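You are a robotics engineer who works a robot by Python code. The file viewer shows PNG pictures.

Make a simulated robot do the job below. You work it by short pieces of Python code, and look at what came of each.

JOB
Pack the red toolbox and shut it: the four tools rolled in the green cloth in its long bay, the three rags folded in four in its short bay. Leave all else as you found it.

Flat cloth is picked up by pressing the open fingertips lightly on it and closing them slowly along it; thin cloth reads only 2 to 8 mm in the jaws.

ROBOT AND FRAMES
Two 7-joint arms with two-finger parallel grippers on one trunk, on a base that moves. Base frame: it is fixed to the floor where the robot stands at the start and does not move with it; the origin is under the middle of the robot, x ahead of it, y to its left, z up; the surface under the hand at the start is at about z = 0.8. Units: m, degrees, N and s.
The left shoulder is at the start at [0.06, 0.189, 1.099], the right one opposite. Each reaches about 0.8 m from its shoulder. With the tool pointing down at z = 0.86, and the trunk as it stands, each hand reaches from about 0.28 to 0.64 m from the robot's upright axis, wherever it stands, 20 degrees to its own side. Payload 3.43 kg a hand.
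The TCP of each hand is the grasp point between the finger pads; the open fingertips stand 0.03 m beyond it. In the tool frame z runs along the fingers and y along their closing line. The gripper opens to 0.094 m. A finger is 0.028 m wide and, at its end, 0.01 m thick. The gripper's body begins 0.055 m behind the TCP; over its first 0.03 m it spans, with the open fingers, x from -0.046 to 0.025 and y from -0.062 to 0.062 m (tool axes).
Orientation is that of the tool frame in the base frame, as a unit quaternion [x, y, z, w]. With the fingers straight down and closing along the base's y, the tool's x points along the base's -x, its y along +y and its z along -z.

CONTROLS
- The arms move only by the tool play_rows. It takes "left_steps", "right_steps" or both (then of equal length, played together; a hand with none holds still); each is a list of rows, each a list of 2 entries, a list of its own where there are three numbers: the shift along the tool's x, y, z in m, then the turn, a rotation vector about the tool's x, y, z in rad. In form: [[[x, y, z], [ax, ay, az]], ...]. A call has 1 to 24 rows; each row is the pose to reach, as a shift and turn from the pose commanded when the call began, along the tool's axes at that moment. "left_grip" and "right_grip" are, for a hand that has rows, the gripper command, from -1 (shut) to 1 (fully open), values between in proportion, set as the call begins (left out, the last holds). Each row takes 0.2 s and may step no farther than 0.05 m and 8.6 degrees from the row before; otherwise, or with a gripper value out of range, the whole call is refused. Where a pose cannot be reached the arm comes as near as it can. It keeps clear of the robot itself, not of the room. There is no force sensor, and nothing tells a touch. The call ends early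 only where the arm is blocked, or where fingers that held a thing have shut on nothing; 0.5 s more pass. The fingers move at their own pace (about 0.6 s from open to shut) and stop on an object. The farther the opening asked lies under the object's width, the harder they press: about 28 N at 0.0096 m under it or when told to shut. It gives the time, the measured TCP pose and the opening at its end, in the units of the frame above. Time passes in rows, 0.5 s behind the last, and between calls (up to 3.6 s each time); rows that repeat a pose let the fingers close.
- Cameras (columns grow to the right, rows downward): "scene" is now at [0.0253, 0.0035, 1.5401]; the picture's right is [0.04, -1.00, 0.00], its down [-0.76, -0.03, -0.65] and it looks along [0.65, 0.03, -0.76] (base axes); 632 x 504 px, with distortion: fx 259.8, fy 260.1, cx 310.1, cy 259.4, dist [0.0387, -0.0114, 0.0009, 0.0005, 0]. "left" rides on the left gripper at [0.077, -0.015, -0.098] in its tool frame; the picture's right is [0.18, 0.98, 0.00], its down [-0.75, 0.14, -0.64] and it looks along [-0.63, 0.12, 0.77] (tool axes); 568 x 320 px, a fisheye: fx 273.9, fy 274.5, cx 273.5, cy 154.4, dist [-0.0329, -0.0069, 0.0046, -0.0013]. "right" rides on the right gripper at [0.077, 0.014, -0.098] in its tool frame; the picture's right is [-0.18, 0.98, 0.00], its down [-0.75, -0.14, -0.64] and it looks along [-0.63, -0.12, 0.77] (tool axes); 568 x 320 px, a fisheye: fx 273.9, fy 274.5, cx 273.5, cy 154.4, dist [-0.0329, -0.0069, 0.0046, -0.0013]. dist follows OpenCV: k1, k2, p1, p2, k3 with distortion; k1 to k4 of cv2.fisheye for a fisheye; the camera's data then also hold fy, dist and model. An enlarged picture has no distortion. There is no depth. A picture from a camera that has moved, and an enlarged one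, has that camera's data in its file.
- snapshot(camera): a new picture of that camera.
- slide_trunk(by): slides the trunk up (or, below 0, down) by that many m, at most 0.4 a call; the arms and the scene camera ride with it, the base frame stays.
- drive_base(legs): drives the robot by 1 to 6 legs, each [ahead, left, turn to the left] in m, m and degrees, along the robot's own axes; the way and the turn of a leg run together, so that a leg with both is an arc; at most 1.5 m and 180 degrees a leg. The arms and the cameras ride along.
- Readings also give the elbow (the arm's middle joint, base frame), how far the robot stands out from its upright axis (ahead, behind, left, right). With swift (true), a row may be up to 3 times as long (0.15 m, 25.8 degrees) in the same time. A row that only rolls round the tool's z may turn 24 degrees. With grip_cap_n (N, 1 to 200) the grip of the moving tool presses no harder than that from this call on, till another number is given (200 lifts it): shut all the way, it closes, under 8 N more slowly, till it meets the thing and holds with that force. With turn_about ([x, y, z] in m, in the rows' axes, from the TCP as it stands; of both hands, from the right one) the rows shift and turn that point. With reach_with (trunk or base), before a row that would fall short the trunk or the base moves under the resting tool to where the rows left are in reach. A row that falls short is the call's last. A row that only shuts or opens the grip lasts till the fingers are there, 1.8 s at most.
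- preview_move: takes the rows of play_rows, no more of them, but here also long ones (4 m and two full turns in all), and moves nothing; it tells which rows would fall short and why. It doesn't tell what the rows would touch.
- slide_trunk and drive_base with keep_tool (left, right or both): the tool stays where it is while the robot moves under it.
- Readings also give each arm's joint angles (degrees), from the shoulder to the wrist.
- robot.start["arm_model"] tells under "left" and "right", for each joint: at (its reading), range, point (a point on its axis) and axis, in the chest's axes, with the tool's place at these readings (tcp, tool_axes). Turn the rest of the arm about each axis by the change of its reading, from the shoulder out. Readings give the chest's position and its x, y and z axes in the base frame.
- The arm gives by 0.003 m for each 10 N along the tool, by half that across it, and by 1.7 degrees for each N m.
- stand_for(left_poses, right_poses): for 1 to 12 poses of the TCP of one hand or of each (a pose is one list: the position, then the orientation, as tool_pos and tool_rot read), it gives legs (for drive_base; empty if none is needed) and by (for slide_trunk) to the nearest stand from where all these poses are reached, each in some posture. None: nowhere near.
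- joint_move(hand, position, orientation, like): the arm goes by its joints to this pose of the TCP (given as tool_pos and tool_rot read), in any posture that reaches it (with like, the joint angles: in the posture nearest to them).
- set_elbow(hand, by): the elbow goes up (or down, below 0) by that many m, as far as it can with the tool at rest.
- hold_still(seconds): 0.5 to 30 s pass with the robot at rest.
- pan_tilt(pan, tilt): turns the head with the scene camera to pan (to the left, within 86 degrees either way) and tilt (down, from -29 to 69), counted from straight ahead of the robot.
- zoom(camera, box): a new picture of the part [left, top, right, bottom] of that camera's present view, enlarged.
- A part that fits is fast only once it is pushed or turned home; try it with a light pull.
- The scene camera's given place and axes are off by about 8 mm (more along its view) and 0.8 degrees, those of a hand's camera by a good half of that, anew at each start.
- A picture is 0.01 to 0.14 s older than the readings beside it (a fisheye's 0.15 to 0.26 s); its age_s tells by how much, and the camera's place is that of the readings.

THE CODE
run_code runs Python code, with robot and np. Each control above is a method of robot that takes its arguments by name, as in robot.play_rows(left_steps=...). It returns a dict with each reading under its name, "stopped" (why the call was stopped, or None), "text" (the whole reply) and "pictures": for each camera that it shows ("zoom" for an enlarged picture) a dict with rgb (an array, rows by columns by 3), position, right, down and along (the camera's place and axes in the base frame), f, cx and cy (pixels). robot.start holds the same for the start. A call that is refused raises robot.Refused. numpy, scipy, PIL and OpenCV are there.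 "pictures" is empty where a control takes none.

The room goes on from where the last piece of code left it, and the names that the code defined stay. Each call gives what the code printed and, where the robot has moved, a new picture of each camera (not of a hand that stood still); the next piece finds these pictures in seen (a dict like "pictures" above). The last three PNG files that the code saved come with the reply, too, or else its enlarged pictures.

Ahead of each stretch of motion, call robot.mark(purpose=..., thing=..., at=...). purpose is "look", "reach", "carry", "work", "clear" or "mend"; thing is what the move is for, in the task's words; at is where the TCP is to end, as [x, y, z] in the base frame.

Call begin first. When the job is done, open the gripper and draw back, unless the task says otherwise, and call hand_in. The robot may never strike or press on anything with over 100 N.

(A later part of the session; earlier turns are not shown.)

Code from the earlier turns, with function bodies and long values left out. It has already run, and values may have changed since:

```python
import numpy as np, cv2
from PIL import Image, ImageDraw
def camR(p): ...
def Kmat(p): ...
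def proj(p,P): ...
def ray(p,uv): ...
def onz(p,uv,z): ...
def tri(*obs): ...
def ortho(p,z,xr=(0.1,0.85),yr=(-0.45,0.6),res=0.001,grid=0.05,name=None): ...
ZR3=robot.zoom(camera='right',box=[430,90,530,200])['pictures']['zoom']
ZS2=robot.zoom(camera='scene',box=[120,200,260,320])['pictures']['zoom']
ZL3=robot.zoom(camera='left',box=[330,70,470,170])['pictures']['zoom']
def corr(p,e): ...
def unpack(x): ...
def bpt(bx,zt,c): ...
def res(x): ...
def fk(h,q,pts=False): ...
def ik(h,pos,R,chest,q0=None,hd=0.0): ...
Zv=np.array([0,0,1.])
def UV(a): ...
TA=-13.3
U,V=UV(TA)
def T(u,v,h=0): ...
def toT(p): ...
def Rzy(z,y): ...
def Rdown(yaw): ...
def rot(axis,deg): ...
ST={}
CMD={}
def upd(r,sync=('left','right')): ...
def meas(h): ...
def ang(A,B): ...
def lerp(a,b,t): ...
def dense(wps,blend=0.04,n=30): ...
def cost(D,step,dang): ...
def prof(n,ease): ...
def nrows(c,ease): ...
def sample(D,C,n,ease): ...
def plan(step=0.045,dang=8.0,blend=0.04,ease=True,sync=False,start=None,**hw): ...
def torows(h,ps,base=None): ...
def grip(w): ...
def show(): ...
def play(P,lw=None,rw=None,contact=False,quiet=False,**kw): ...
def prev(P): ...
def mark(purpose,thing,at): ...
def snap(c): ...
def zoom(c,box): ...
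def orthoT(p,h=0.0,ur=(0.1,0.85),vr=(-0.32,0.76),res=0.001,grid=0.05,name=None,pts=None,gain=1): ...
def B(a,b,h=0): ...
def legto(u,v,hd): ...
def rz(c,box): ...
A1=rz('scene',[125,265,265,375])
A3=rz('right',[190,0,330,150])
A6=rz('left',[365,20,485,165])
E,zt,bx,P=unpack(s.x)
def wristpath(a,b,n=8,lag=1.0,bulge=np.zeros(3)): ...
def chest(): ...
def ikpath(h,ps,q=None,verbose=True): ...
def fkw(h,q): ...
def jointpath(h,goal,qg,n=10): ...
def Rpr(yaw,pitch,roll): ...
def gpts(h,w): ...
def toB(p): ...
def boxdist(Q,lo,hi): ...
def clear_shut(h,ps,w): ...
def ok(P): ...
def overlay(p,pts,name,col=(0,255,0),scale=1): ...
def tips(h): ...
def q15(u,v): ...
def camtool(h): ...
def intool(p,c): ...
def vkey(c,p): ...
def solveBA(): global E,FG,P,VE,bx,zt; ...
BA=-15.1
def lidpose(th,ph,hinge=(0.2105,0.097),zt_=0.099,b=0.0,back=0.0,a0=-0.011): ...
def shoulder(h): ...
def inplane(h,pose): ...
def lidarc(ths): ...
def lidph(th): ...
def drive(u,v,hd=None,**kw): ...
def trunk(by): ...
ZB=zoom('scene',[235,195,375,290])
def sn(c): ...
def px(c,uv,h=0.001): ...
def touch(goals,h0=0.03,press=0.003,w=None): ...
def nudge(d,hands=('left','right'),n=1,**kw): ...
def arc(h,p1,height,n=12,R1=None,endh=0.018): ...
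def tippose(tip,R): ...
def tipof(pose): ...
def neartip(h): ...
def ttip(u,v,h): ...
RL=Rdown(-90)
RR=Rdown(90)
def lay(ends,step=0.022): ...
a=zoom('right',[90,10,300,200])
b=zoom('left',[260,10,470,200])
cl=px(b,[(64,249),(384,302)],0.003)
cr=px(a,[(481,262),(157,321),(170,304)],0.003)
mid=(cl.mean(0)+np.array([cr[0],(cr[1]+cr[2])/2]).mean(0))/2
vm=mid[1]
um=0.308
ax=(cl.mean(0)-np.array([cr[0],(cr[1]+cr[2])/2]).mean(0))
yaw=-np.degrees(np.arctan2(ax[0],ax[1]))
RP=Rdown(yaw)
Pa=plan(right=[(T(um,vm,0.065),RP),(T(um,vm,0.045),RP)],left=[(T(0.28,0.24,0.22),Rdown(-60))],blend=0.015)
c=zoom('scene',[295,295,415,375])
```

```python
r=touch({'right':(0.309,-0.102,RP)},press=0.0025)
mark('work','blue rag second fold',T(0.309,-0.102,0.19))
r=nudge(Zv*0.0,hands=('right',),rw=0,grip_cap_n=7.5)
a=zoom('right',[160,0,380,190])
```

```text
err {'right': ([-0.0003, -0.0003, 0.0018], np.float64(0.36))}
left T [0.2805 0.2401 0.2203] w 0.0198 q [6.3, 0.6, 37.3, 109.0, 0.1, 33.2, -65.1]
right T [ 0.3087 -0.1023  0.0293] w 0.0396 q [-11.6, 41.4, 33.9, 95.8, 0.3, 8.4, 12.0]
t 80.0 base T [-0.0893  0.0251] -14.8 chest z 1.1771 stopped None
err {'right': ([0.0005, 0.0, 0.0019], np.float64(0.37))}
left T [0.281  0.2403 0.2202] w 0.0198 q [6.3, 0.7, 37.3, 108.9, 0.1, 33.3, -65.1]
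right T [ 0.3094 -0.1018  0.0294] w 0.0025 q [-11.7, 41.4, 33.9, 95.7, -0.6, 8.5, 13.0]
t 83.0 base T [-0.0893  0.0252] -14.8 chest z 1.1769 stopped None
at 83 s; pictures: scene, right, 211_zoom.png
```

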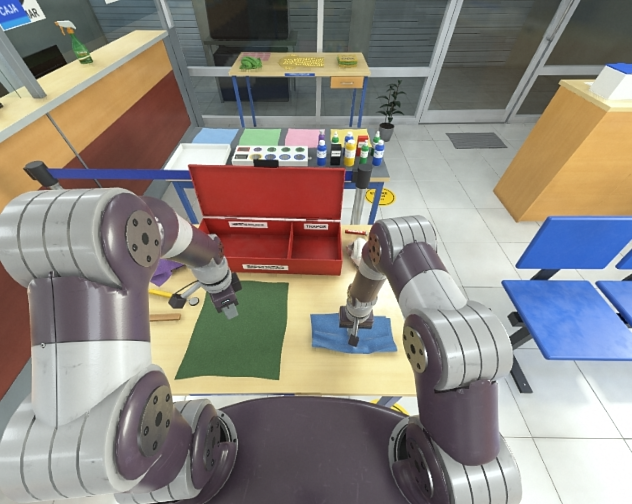

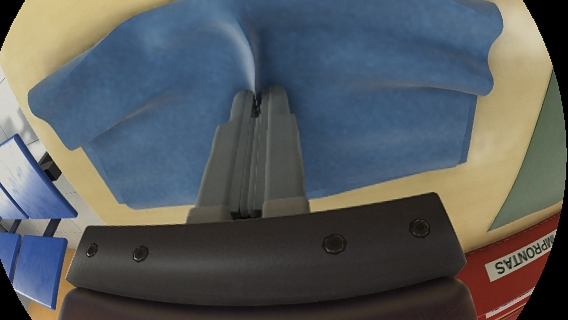

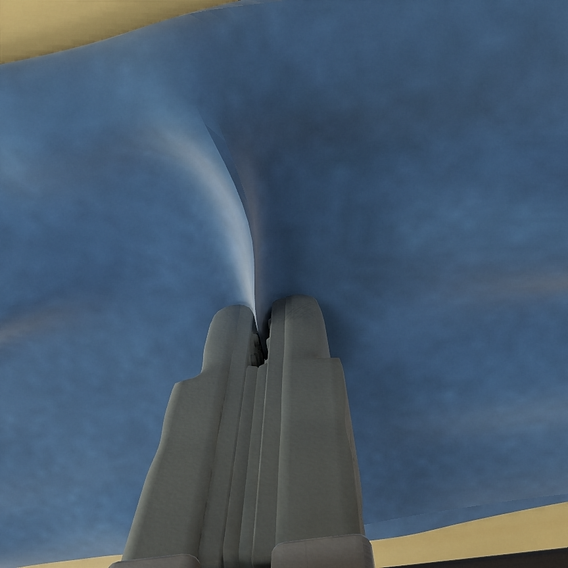

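```python
c=zoom('scene',[305,300,405,365]); orthoT(c,ur=(0.2,0.47),vr=(-0.3,0.1),res=0.0005,name='o1.png');
a=zoom('right',[15,60,175,230]); b=zoom('right',[380,0,530,190]);Image.fromarray(a['rgb']).save('o2.png'); Image.fromarray(b['rgb']).save('o3.png')
```

```text
at 83 s; pictures: o1.png, o2.png, o3.png
```

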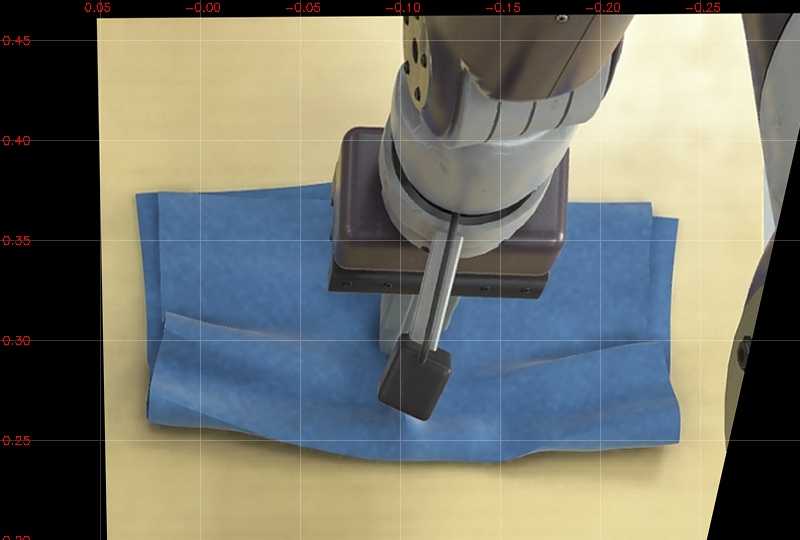

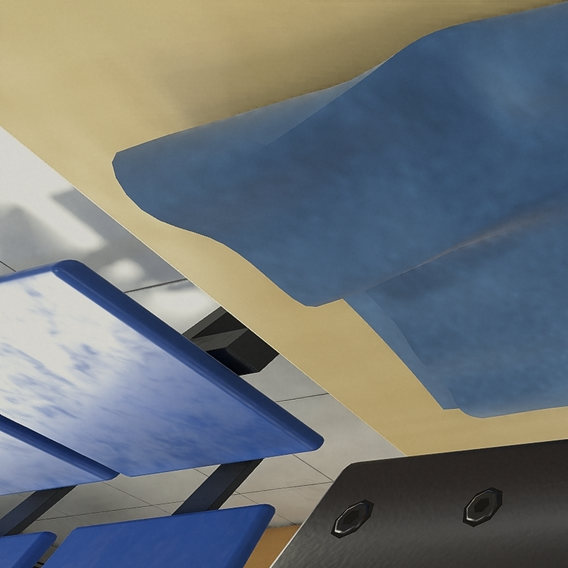

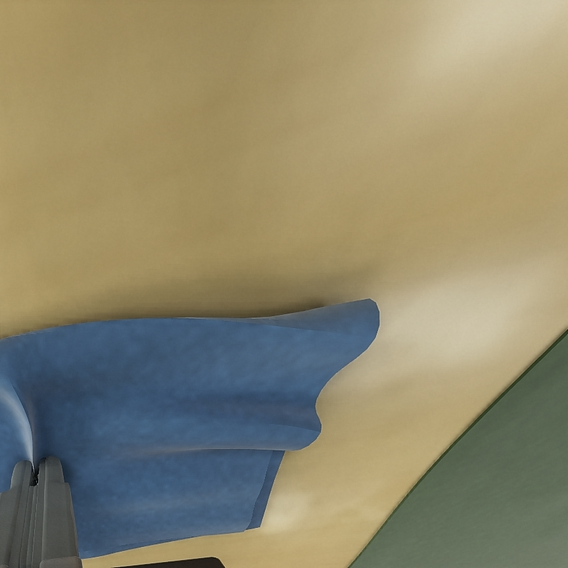

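```python
mark('mend','blue rag second fold',T(0.30,-0.102,0.027))
r=nudge(Zv*0.0,hands=('right',),rw=0.04,quiet=True)
Pa={'right':[(T(0.307,-0.102,0.038),RP),(T(0.304,-0.102,0.042),RP),(T(0.303,-0.102,0.042),RP)]}
r=play(Pa,contact=True,quiet=True)
Pa={'right':[(T(0.303,-0.102,0.042),RP),(T(0.303,-0.102,0.04),RP),(T(0.303,-0.102,0.034),RP),(T(0.303,-0.102,0.0265),RP)]}
r=play(Pa,rw=0.094,contact=True)
c=zoom('scene',[305,300,405,365]); orthoT(c,ur=(0.2,0.47),vr=(-0.3,0.1),res=0.0005,name='o1.png');
```

```text
err {'right': ([-0.0004, -0.0002, 0.0026], np.float64(0.35))}
left T [0.2805 0.2398 0.2205] w 0.0198 q [6.3, 0.6, 37.3, 109.0, 0.1, 33.2, -65.1]
right T [ 0.3027 -0.1023  0.0291] w 0.0941 q [-11.9, 40.8, 34.6, 96.7, -0.4, 7.5, 13.0]
t 86.4 base T [-0.0893  0.0251] -14.8 chest z 1.1772 stopped None
at 86 s; pictures: scene, right, o1.png
```

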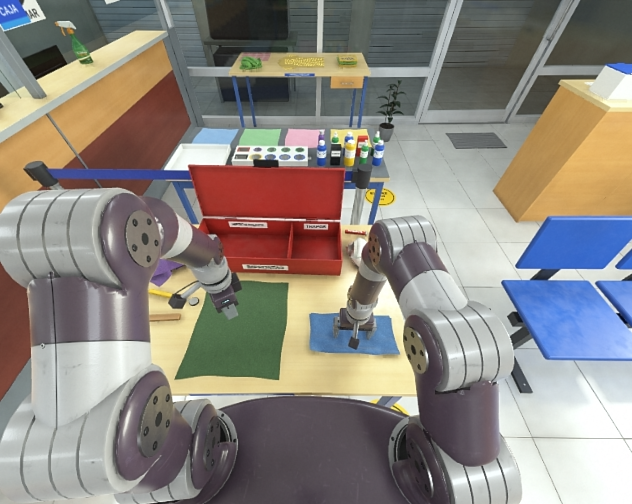

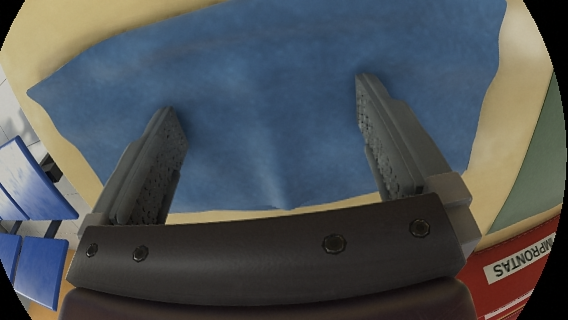

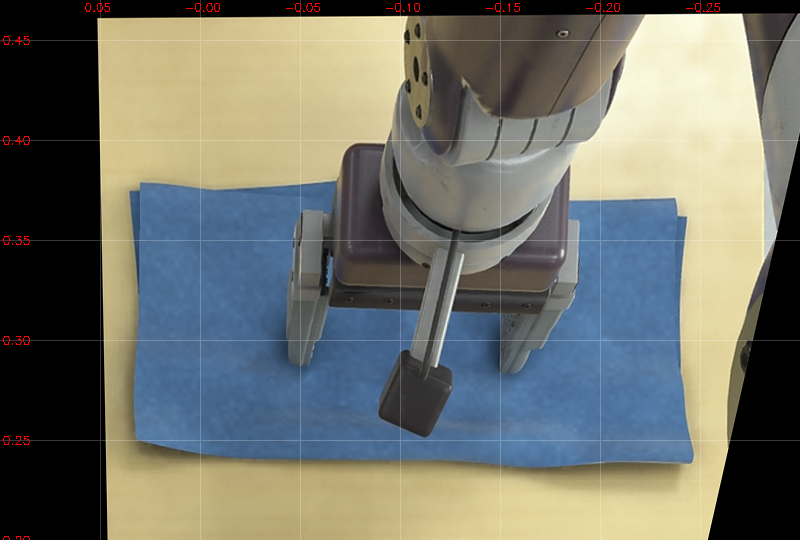

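```python
mark('work','blue rag second fold',T(0.303,-0.102,0.19))
r=nudge(Zv*0.0,hands=('right',),rw=0.05)
c=zoom('scene',[305,300,405,365]); orthoT(c,ur=(0.2,0.47),vr=(-0.3,0.1),res=0.0005,name='o1.png');
```

```text
err {'right': ([0.0004, -0.0006, 0.0027], np.float64(0.35))}
left T [0.2811 0.2399 0.2203] w 0.0198 q [6.3, 0.7, 37.3, 108.9, 0.1, 33.3, -65.1]
right T [ 0.3035 -0.1025  0.0292] w 0.0485 q [-11.8, 40.8, 34.5, 96.6, 0.2, 7.8, 12.1]
t 89.9 base T [-0.0893  0.0251] -14.8 chest z 1.1769 stopped None
at 90 s; pictures: scene, right, o1.png
```

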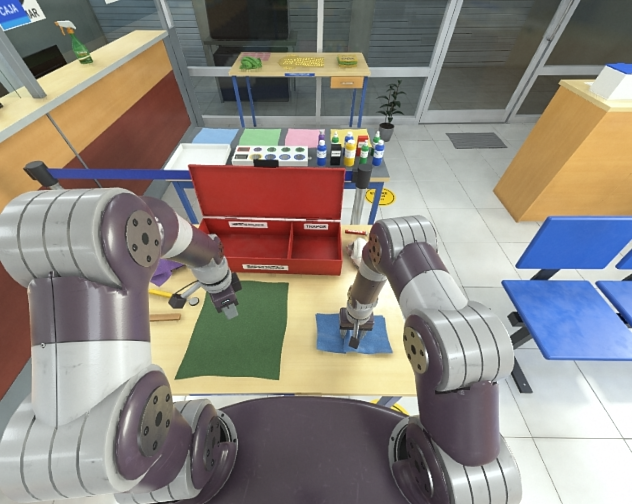

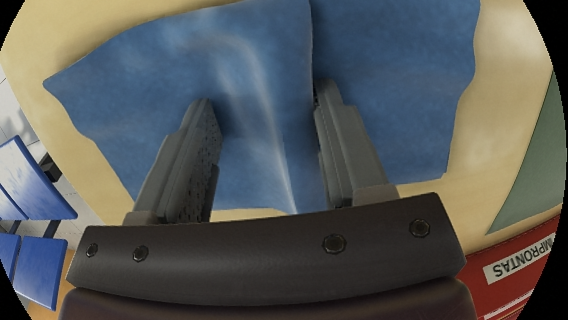

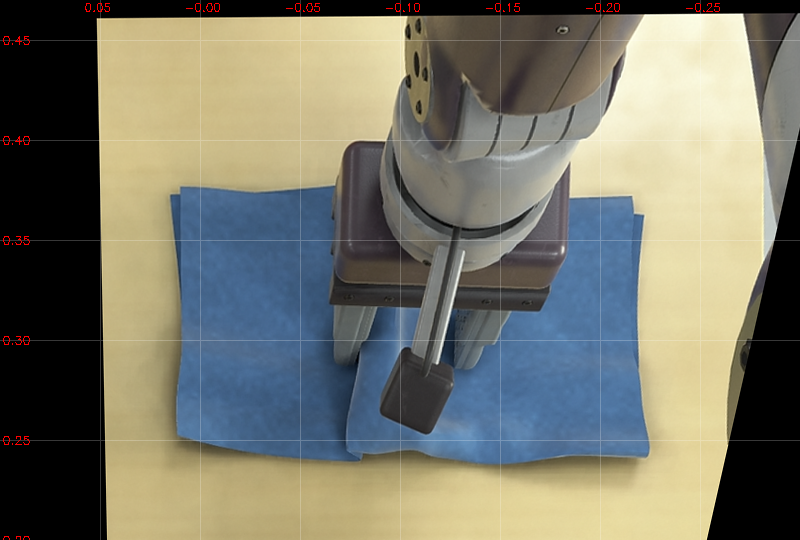

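```python
r=nudge(Zv*0.0005,hands=('right',),rw=0)
a=zoom('right',[140,0,380,200])
c=zoom('scene',[305,300,405,365]); orthoT(c,ur=(0.2,0.47),vr=(-0.3,0.1),res=0.0005,name='o1.png');Image.fromarray(a['rgb']).save('o2.png')
```

```text
err {'right': ([0.0006, -0.0001, 0.0022], np.float64(0.53))}
left T [0.281  0.24   0.2203] w 0.0198 q [6.3, 0.7, 37.3, 108.9, 0.1, 33.3, -65.1]
right T [ 0.3036 -0.102   0.0292] w 0.0138 q [-11.8, 40.8, 34.6, 96.6, 0.5, 7.7, 11.7]
t 93.2 base T [-0.0893  0.0252] -14.8 chest z 1.1769 stopped None
at 93 s; pictures: scene, right, o1.png, o2.png
```

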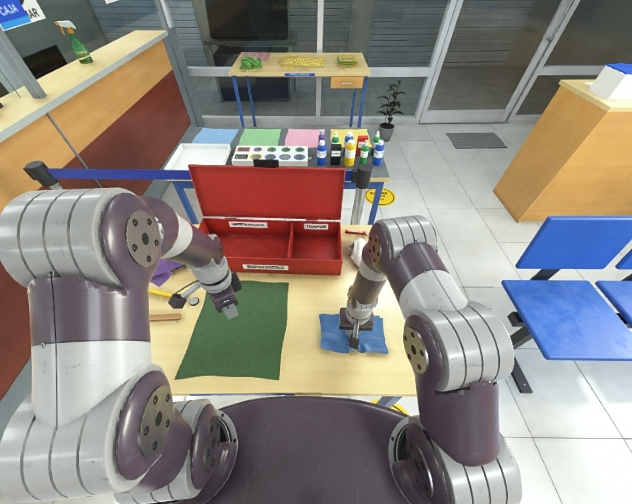

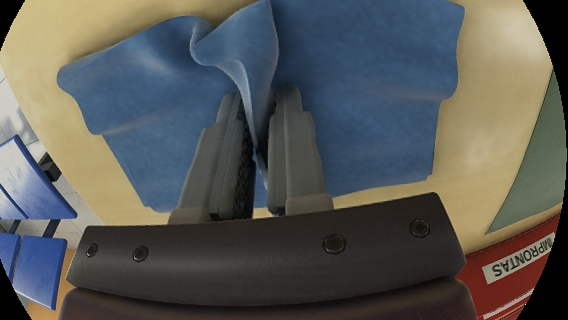

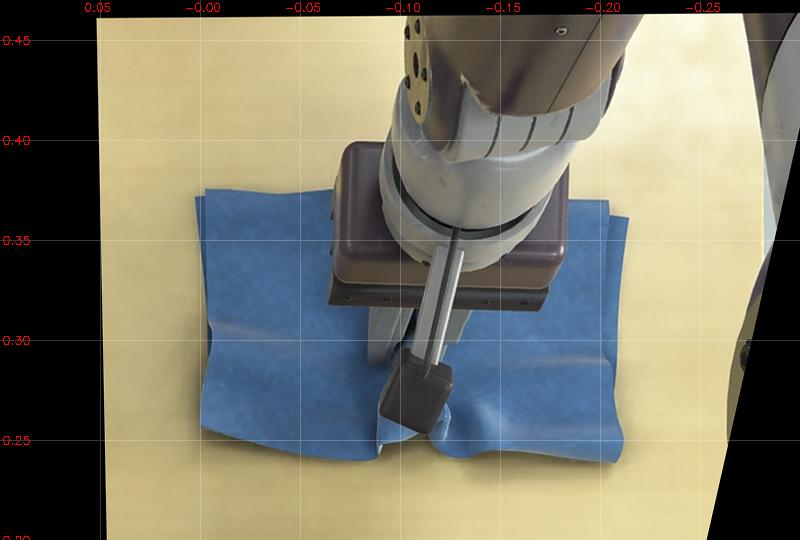

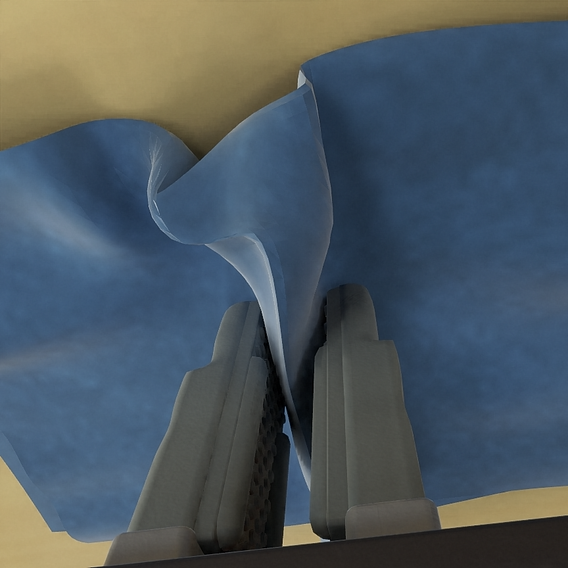

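```python
import time
r=nudge(Zv*0.001,hands=('right',),rw=0,grip_cap_n=20)
Pa=plan(right=[(T(0.305,-0.102,0.15),RP),(T(0.33,-0.05,0.25),RP)],step=0.03,blend=0.05)
mark('carry','blue rag',T(0.33,-0.05,0.25)); r=play(Pa)
a=zoom('right',[170,0,360,160]); c=zoom('scene',[290,270,400,360]); b=zoom('left',[60,60,300,260])
```

```text
err {'right': ([0.0001, -0.0007, 0.0013], np.float64(0.35))}
left T [0.2811 0.2396 0.2204] w 0.0198 q [6.3, 0.6, 37.3, 109.0, 0.1, 33.3, -65.1]
right T [ 0.3033 -0.1027  0.0293] w 0.0067 q [-11.7, 40.7, 34.7, 96.7, 0.5, 7.6, 12.0]
t 93.8 base T [-0.0893  0.0251] -14.8 chest z 1.1771 stopped None
err {'right': ([-0.0008, 0.0002, -0.0001], np.float64(0.27))}
left T [0.2811 0.2396 0.2203] w 0.0198 q [6.3, 0.6, 37.3, 109.0, 0.1, 33.3, -65.1]
right T [ 0.3291 -0.05    0.2499] w 0.0067 q [-18.9, 16.9, 18.8, 101.8, 0.2, 42.2, 19.5]
t 96.4 base T [-0.0893  0.0251] -14.8 chest z 1.1771 stopped None
at 98 s; pictures: scene, right, 230_zoom.png, 231_zoom.png, 232_zoom.png
```

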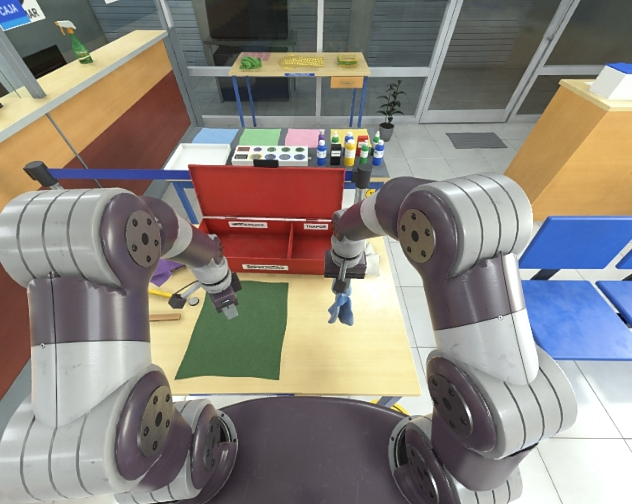

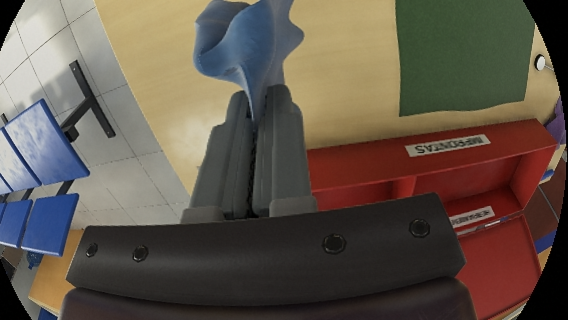

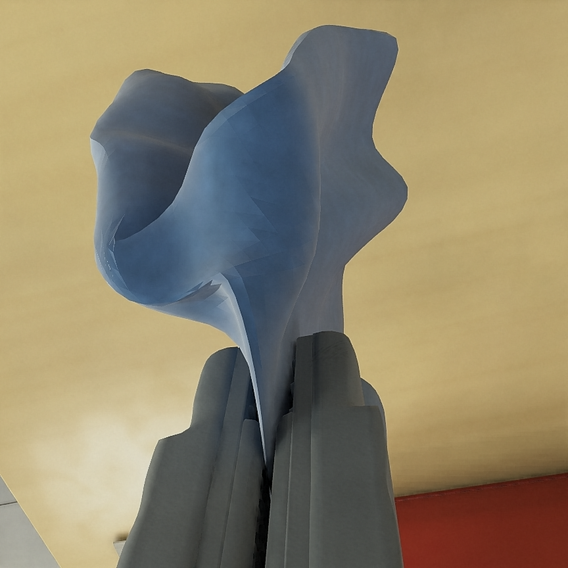

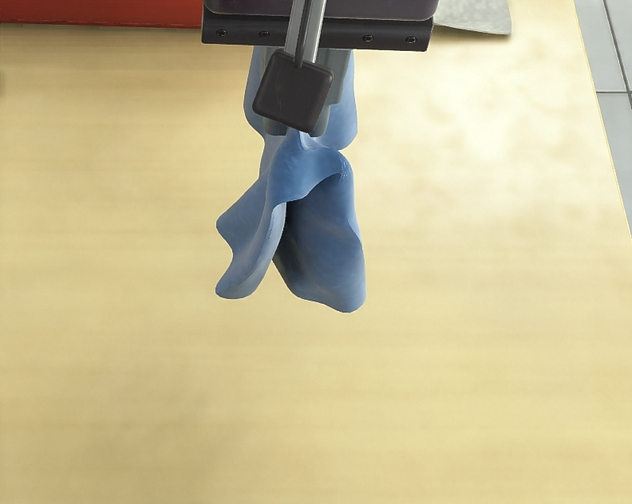

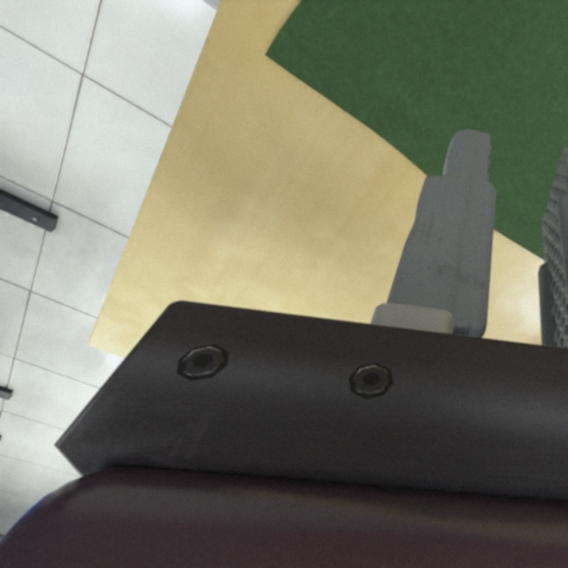

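```python
def clock(): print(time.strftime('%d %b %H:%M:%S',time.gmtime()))
mark('carry','blue rag',B(0.098,-0.22,0.2))
r=drive(0.155,0.03,-14.5)
RB=Rdown(BA-TA)
Pa=plan(right=[(B(0.098,-0.215,0.245),RB),(B(0.098,-0.225,0.18),RB),(B(0.098,-0.25,0.138),RB)],step=0.03,blend=0.03); print(ok(Pa))
if not ST['stopped']: r=play(Pa)
a=zoom('right',[140,0,400,190]); c=zoom('scene',[250,270,380,380]); clock()
```

```text
leg [0.244 0.011 0.3  ] stopped None
left T [0.5266 0.2476 0.2194] w 0.0198 q [6.3, 0.7, 37.3, 108.9, 0.1, 33.3, -65.1]
right T [ 0.5765 -0.0414  0.249 ] w 0.0067 q [-19.2, 17.2, 18.7, 101.5, -0.5, 42.5, 20.3]
t 100.8 base T [0.1603 0.0343] -14.3 chest z 1.1768 stopped None
True
err {'right': ([-0.0007, -0.0, -0.0001], np.float64(0.17))}
left T [0.5253 0.2477 0.2199] w 0.0198 q [6.3, 0.5, 37.4, 109.1, 0.1, 33.2, -65.1]
right T [ 0.636  -0.0525  0.1379] w 0.0067 q [-15.1, 37.5, 21.5, 86.9, 0.0, 33.8, 15.8]
t 103.1 base T [0.1603 0.0343] -14.3 chest z 1.177 stopped None
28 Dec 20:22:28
at 103 s; pictures: scene, right, left, 237_zoom.png, 238_zoom.png
```

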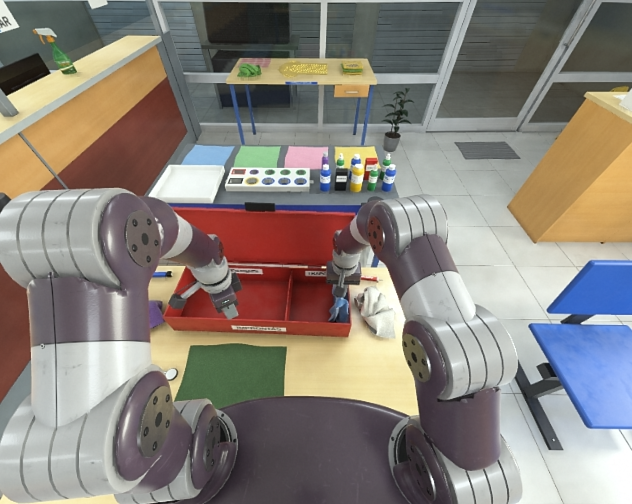

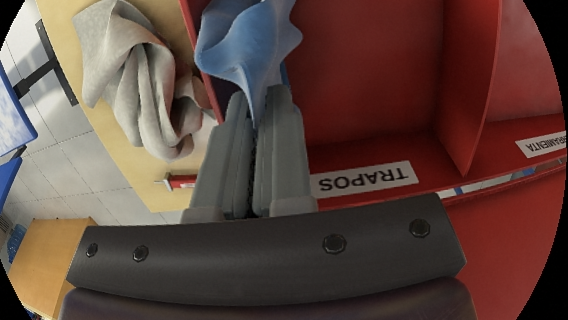

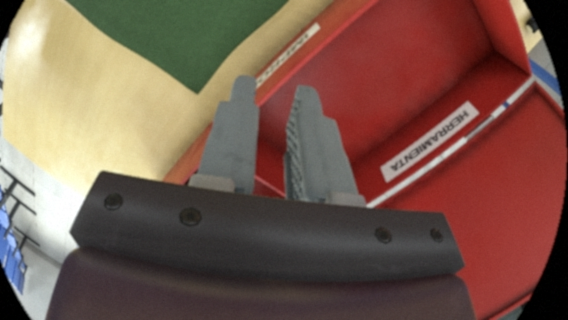

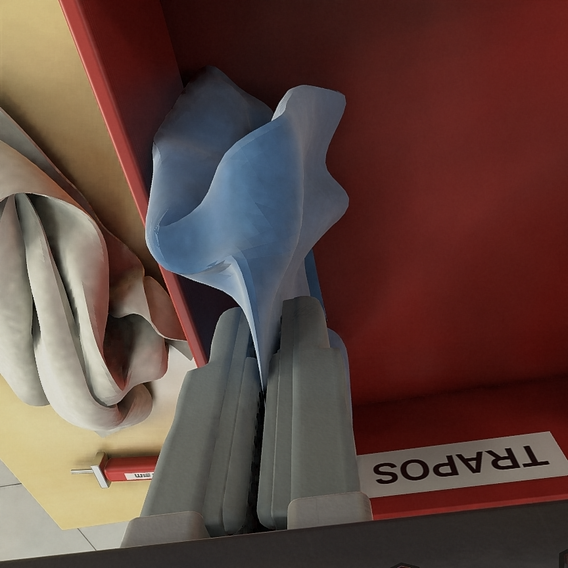

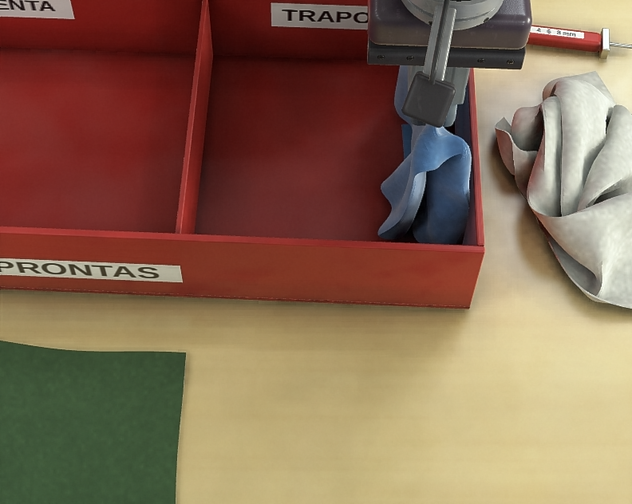

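```python
Pa=plan(right=[(B(0.098,-0.222,0.122),RB),(B(0.098,-0.196,0.103),RB),(B(0.098,-0.182,0.075),RB),(B(0.098,-0.176,0.05),RB)],step=0.014,blend=0.015); print(ok(Pa))
mark('carry','blue rag',B(0.098,-0.176,0.05)); r=play(Pa)
a=zoom('right',[60,0,400,220]); c=zoom('scene',[270,265,370,345]); clock()
```

```text
True
err {'right': ([0.0003, 0.0004, 0.0004], np.float64(0.14))}
left T [0.5252 0.248  0.2198] w 0.0198 q [6.3, 0.5, 37.4, 109.1, 0.1, 33.2, -65.1]
right T [0.6393 0.0221 0.0504] w 0.0067 q [-24.1, 53.9, 21.3, 74.1, -0.3, 30.6, 25.1]
t 105.8 base T [0.1603 0.0343] -14.3 chest z 1.177 stopped None
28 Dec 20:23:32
at 107 s; pictures: scene, right, 242_zoom.png, 243_zoom.png
```

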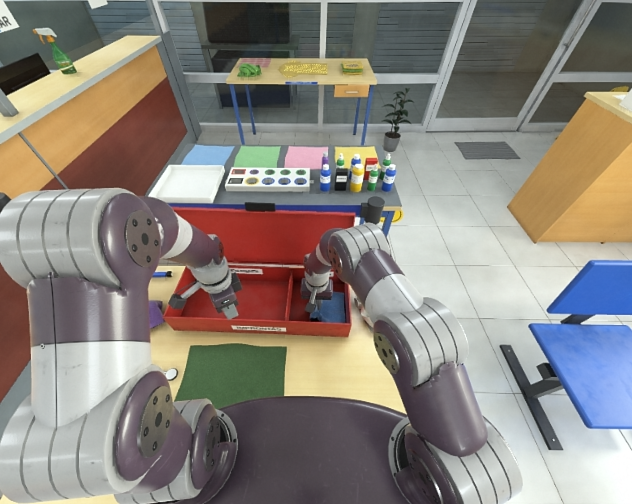

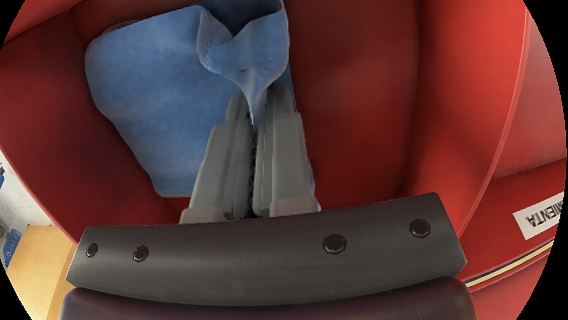

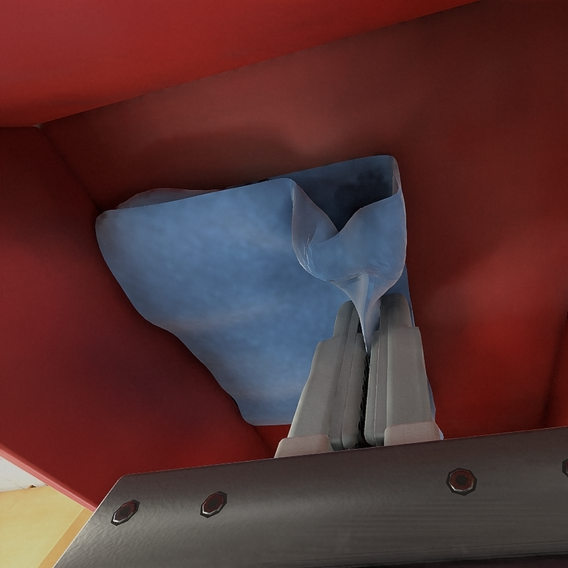

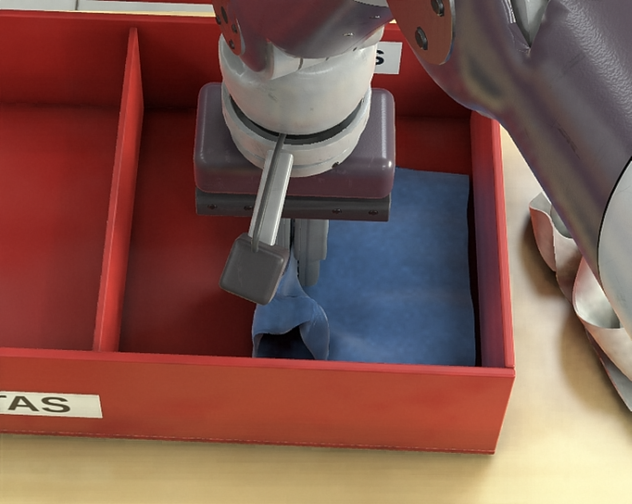

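```python
Pa=plan(right=[(B(0.098,-0.172,0.047),RB),(B(0.098,-0.143,0.047),RB),(B(0.098,-0.13,0.075),RB),(B(0.098,-0.128,0.17),RB)],step=0.016,blend=0.01); print(ok(Pa))
mark('clear','blue rag',B(0.098,-0.128,0.17)); r=play(Pa,rw=0.032)
a=zoom('right',[120,0,340,170]); c=zoom('scene',[270,265,370,345]); clock()
```

```text
True
err {'right': ([-0.0005, 0.0003, 0.0001], np.float64(0.12))}
left T [0.5253 0.248  0.2198] w 0.0198 q [6.3, 0.5, 37.3, 109.1, 0.1, 33.2, -65.1]
right T [0.64   0.0698 0.1701] w 0.0315 q [-29.3, 43.0, 15.6, 75.7, -0.1, 45.7, 30.1]
t 110.1 base T [0.1603 0.0343] -14.3 chest z 1.177 stopped None
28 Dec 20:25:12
at 110 s; pictures: scene, right, 247_zoom.png, 248_zoom.png
```

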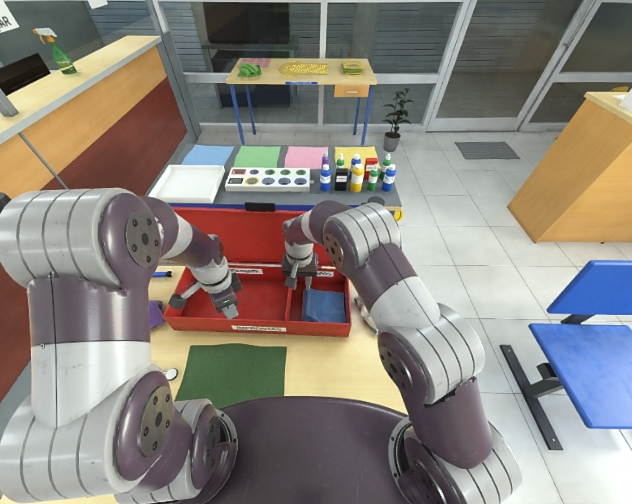

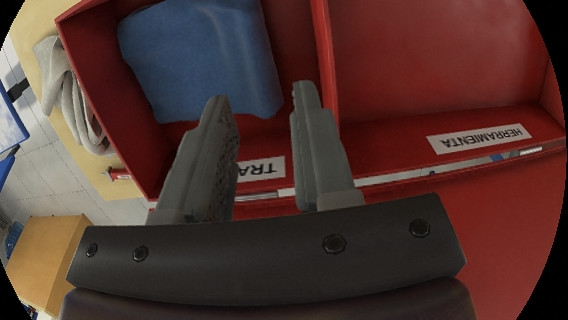

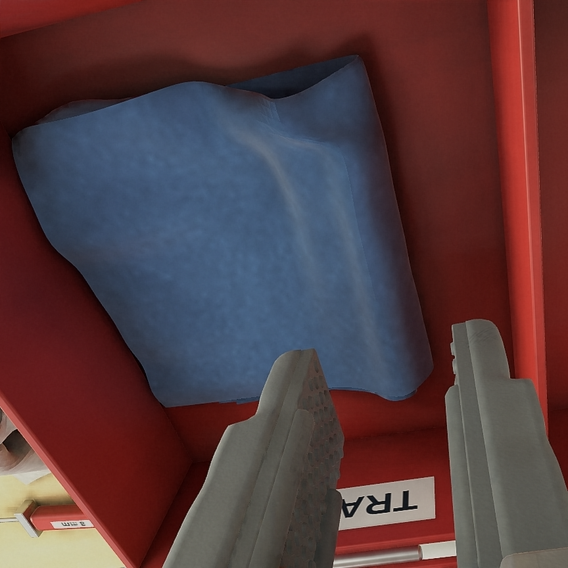

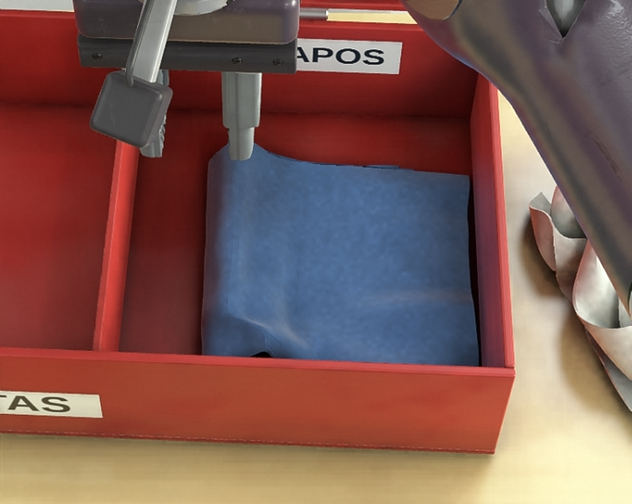

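```python
A1c,A3c,A6c,ZS2c,ZR3c,ZL3c=corr(A1,E['s']),corr(A3,E['r']),corr(A6,E['l']),corr(ZS2,E['s']),corr(ZR3,E['r']),corr(ZL3,E['l'])
i1=orthoT(A3c,h=0.012,ur=(0.68,0.84),vr=(-0.3,-0.06),res=0.0004,grid=0.02)
i2=orthoT(ZB,h=0.012,ur=(0.68,0.84),vr=(-0.3,-0.06),res=0.0004,grid=0.02)
Image.fromarray(np.concatenate([i1,i2],1)).save('o1.png')
i1=orthoT(A1c,h=0.012,ur=(0.68,0.84),vr=(0.5,0.74),res=0.0004,grid=0.02)
i2=orthoT(A6c,h=0.012,ur=(0.68,0.84),vr=(0.5,0.74),res=0.0004,grid=0.02)
Image.fromarray(np.concatenate([i1,i2],1)).save('o2.png')
i1=orthoT(ZS2c,h=0.01,ur=(0.3,0.52),vr=(0.42,0.72),res=0.0005,grid=0.02)
i2=orthoT(ZL3c,h=0.01,ur=(0.3,0.52),vr=(0.42,0.72),res=0.0005,grid=0.02)
Image.fromarray(np.concatenate([i1,i2],1)).save('o3.png')
```

```text
at 110 s; pictures: o1.png, o2.png, o3.png
```

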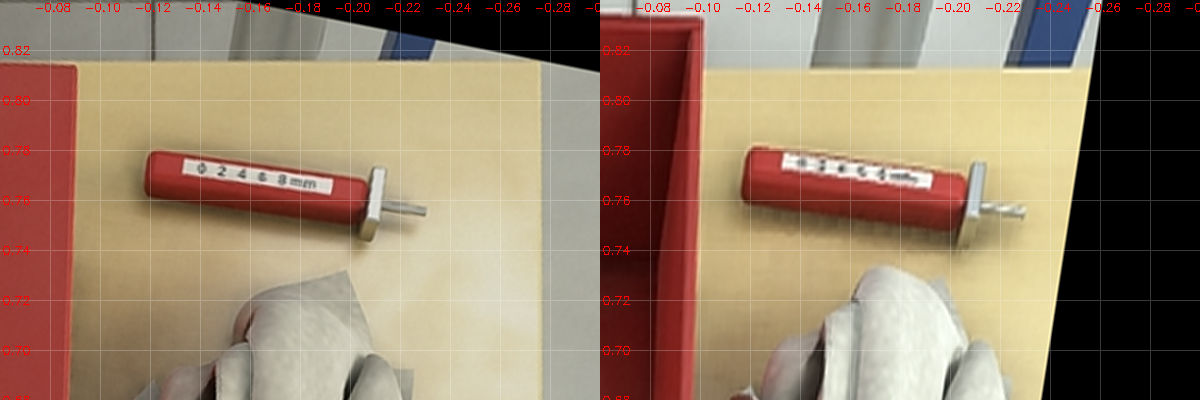

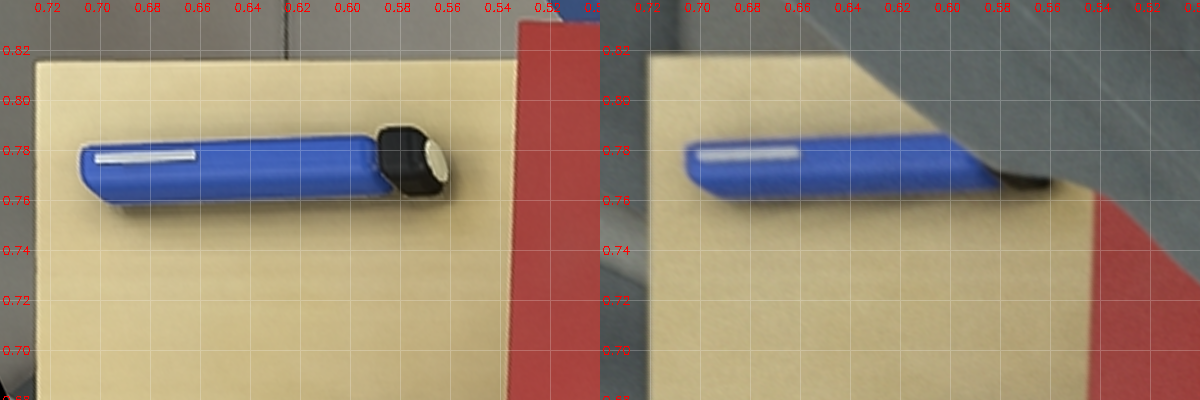

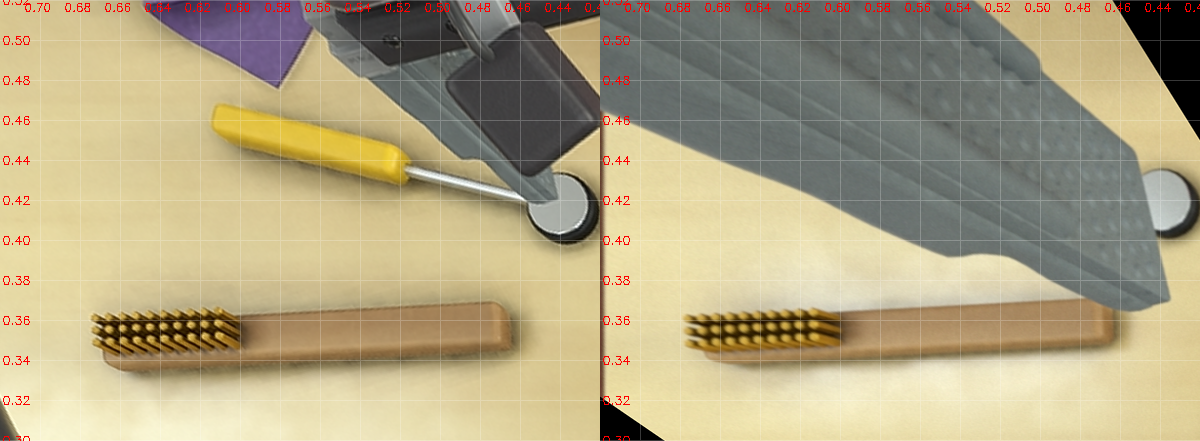

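```python
RG=Rdown(83)
Pa=plan(right=[(T(0.66,-0.14,0.17),Rdown(60)),(T(0.766,-0.17,0.11),RG),(T(0.766,-0.17,0.075),RG)],blend=0.05); print(ok(Pa))
mark('reach','depth gauge (tool)',T(0.766,-0.17,0.031))
if ok(Pa): r=play(Pa,rw=0.034)
a=zoom('right',[170,0,370,190]); orthoT(a,h=0.012,ur=(0.68,0.84),vr=(-0.3,-0.06),res=0.0004,grid=0.02,name='o1.png'); Image.fromarray(a['rgb']).save('o2.png');clock()
```

```text
True
err {'right': ([-0.001, -0.0008, -0.001], np.float64(0.41))}
left T [0.5251 0.2474 0.22  ] w 0.0198 q [6.3, 0.4, 37.4, 109.2, 0.1, 33.2, -65.1]
right T [ 0.7652 -0.1711  0.074 ] w 0.0345 q [0.4, 71.4, 7.9, 48.0, 0.4, 52.9, -84.5]
t 113.2 base T [0.1603 0.0343] -14.3 chest z 1.177 stopped None
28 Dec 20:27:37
at 113 s; pictures: scene, right, o1.png, o2.png
```

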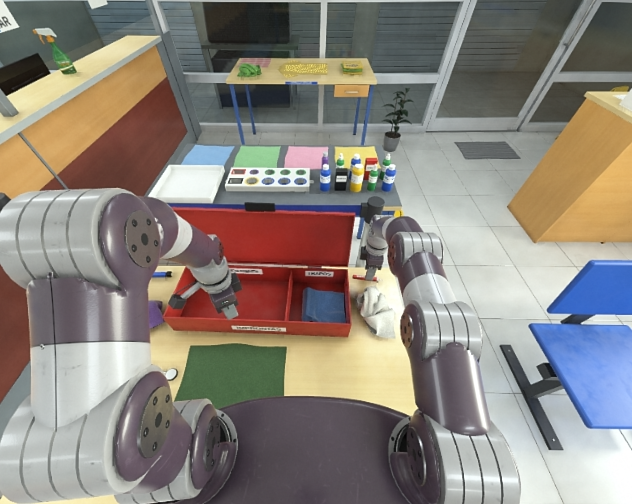

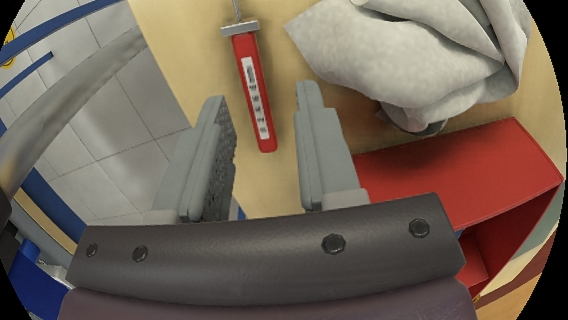

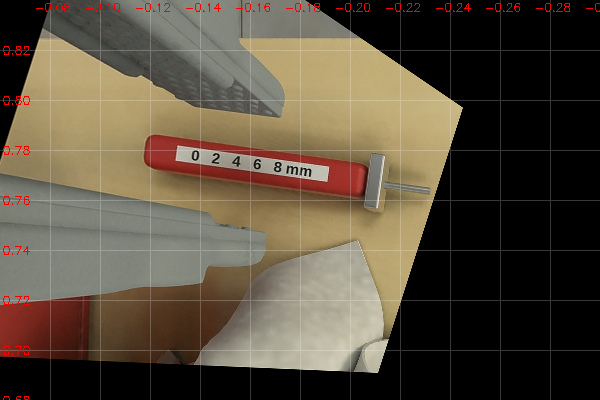

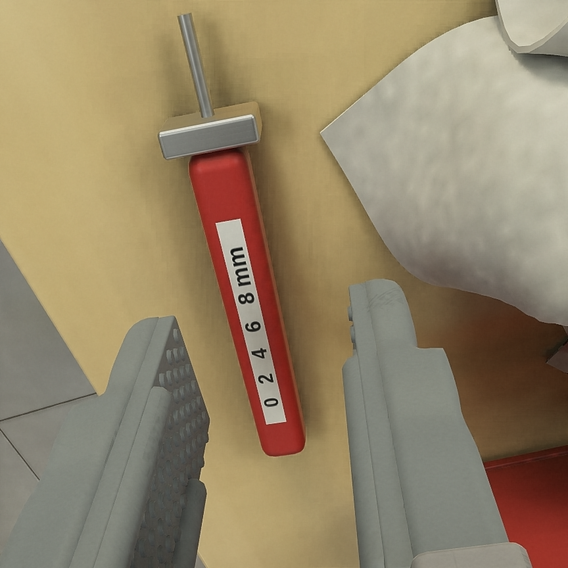

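```python
def goto(contact=False,step=0.03,lw=None,rw=None,blend=0.03,check=True,kw={},sync=False,quiet=False,dang=8.0,**hw):
    Pa=plan(step=step,blend=blend,sync=sync,dang=dang,**hw)
    if check and not ok(Pa): raise RuntimeError('not in reach')
    return play(Pa,lw=lw,rw=rw,contact=contact,quiet=quiet,**kw)
def close(h,cap=15,w=0):
    return play({h:[CMD[h]]},contact=True,grip_cap_n=cap,**{h[0]+'w':w})
r=goto(right=[(T(0.7725,-0.17,0.055),RG),(T(0.7725,-0.17,0.0315),RG)],step=0.015,contact=True,blend=0.01)
r=close('right',15)
if 0.008<ST['right_width']<0.02:
    mark('carry','depth gauge (tool)',T(0.48,-0.1,0.22))
    r=goto(right=[(T(0.765,-0.17,0.09),RG),(T(0.68,-0.17,0.17),Rdown(86)),(T(0.47,-0.12,0.22),Rdown(90))],left=[(T(0.52,0.24,0.22),Rdown(-92))],step=0.045,blend=0.05,lw=0.04)
clock()
```

```text
err {'right': ([0.0012, -0.0, 0.0002], np.float64(0.42))}
left T [0.5253 0.2474 0.2199] w 0.0198 q [6.3, 0.4, 37.4, 109.2, 0.1, 33.2, -65.1]
right T [ 0.7737 -0.1698  0.0317] w 0.0345 q [0.1, 81.0, 5.4, 40.2, -0.3, 53.2, -84.3]
t 114.4 base T [0.1603 0.0343] -14.3 chest z 1.177 stopped None
err {'right': ([0.0013, -0.0, 0.0], np.float64(0.32))}
left T [0.5253 0.2473 0.2199] w 0.0198 q [6.3, 0.4, 37.4, 109.2, 0.1, 33.2, -65.1]
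right T [ 0.7738 -0.1697  0.0315] w 0.0133 q [0.1, 81.4, 5.1, 39.7, -0.2, 53.7, -84.3]
t 115.7 base T [0.1603 0.0343] -14.3 chest z 1.177 stopped None
err {'right': ([-0.0007, -0.0005, -0.0014], np.float64(0.42)), 'left': ([-0.0011, -0.0002, 0.0003], np.float64(0.25))}
left T [0.519  0.2395 0.2203] w 0.0398 q [4.7, -0.3, 37.8, 110.5, -0.4, 31.8, -95.1]
right T [ 0.4694 -0.1206  0.2186] w 0.0131 q [-9.3, -1.6, 31.6, 124.1, 0.0, 25.5, -81.9]
t 118.2 base T [0.1603 0.0343] -14.3 chest z 1.1795 stopped None
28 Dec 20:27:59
at 118 s; pictures: scene, right, left
```

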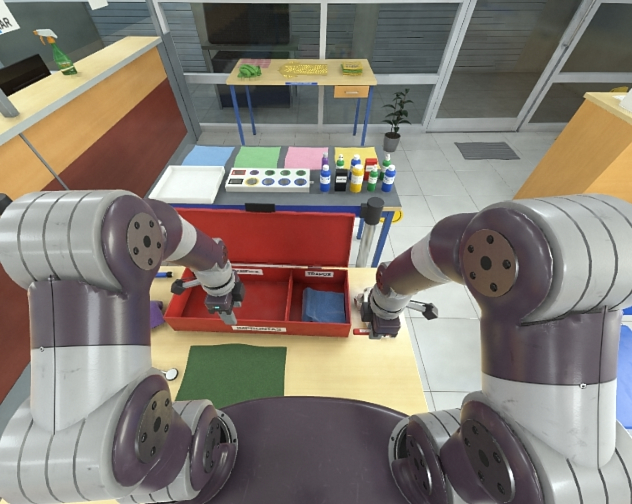

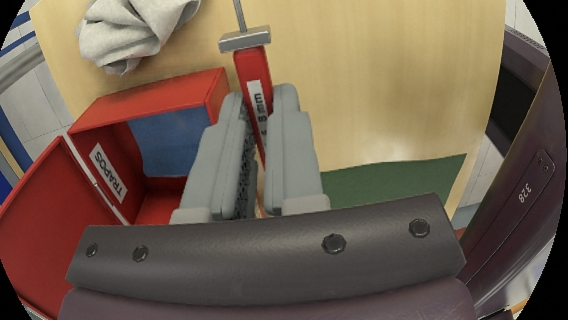

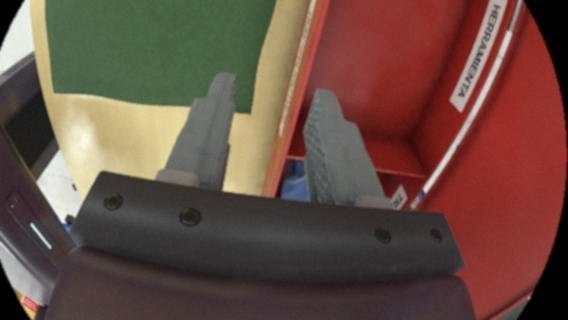

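```python
mark('reach','torch (tool)',T(0.775,0.632,0.032))
r=drive(0.165,0.405,-14.0)
RT=Rdown(-88)
if not ST['stopped']:
    r=goto(left=[(T(0.70,0.63,0.17),RT),(T(0.775,0.632,0.11),RT),(T(0.775,0.632,0.075),RT)],step=0.045,blend=0.05)
    a=zoom('left',[170,0,370,190]); orthoT(a,h=0.014,ur=(0.68,0.84),vr=(0.5,0.74),res=0.0004,grid=0.02,name='o1.png'); Image.fromarray(a['rgb']).save('o2.png');clock()
```

```text
leg [-0.001  0.371  0.3  ] stopped None
left T [0.522  0.6094 0.2206] w 0.0398 q [4.7, -0.3, 37.8, 110.6, -0.3, 31.8, -95.1]
right T [0.4753 0.2494 0.2191] w 0.0131 q [-9.6, -1.6, 31.5, 124.1, -0.3, 25.6, -81.3]
t 120.6 base T [0.1623 0.4008] -13.8 chest z 1.1798 stopped None
err {'left': ([0.0008, 0.0014, 0.0001], np.float64(0.22))}
left T [0.7754 0.6336 0.0751] w 0.0398 q [5.2, 71.6, 9.4, 45.7, 0.0, 53.4, -92.8]
right T [0.4753 0.2512 0.2194] w 0.0131 q [-9.6, -2.4, 32.7, 123.6, -0.3, 25.7, -81.3]
t 123.0 base T [0.1623 0.4009] -13.8 chest z 1.1806 stopped None
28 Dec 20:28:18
at 123 s; pictures: scene, right, left, o1.png, o2.png
```

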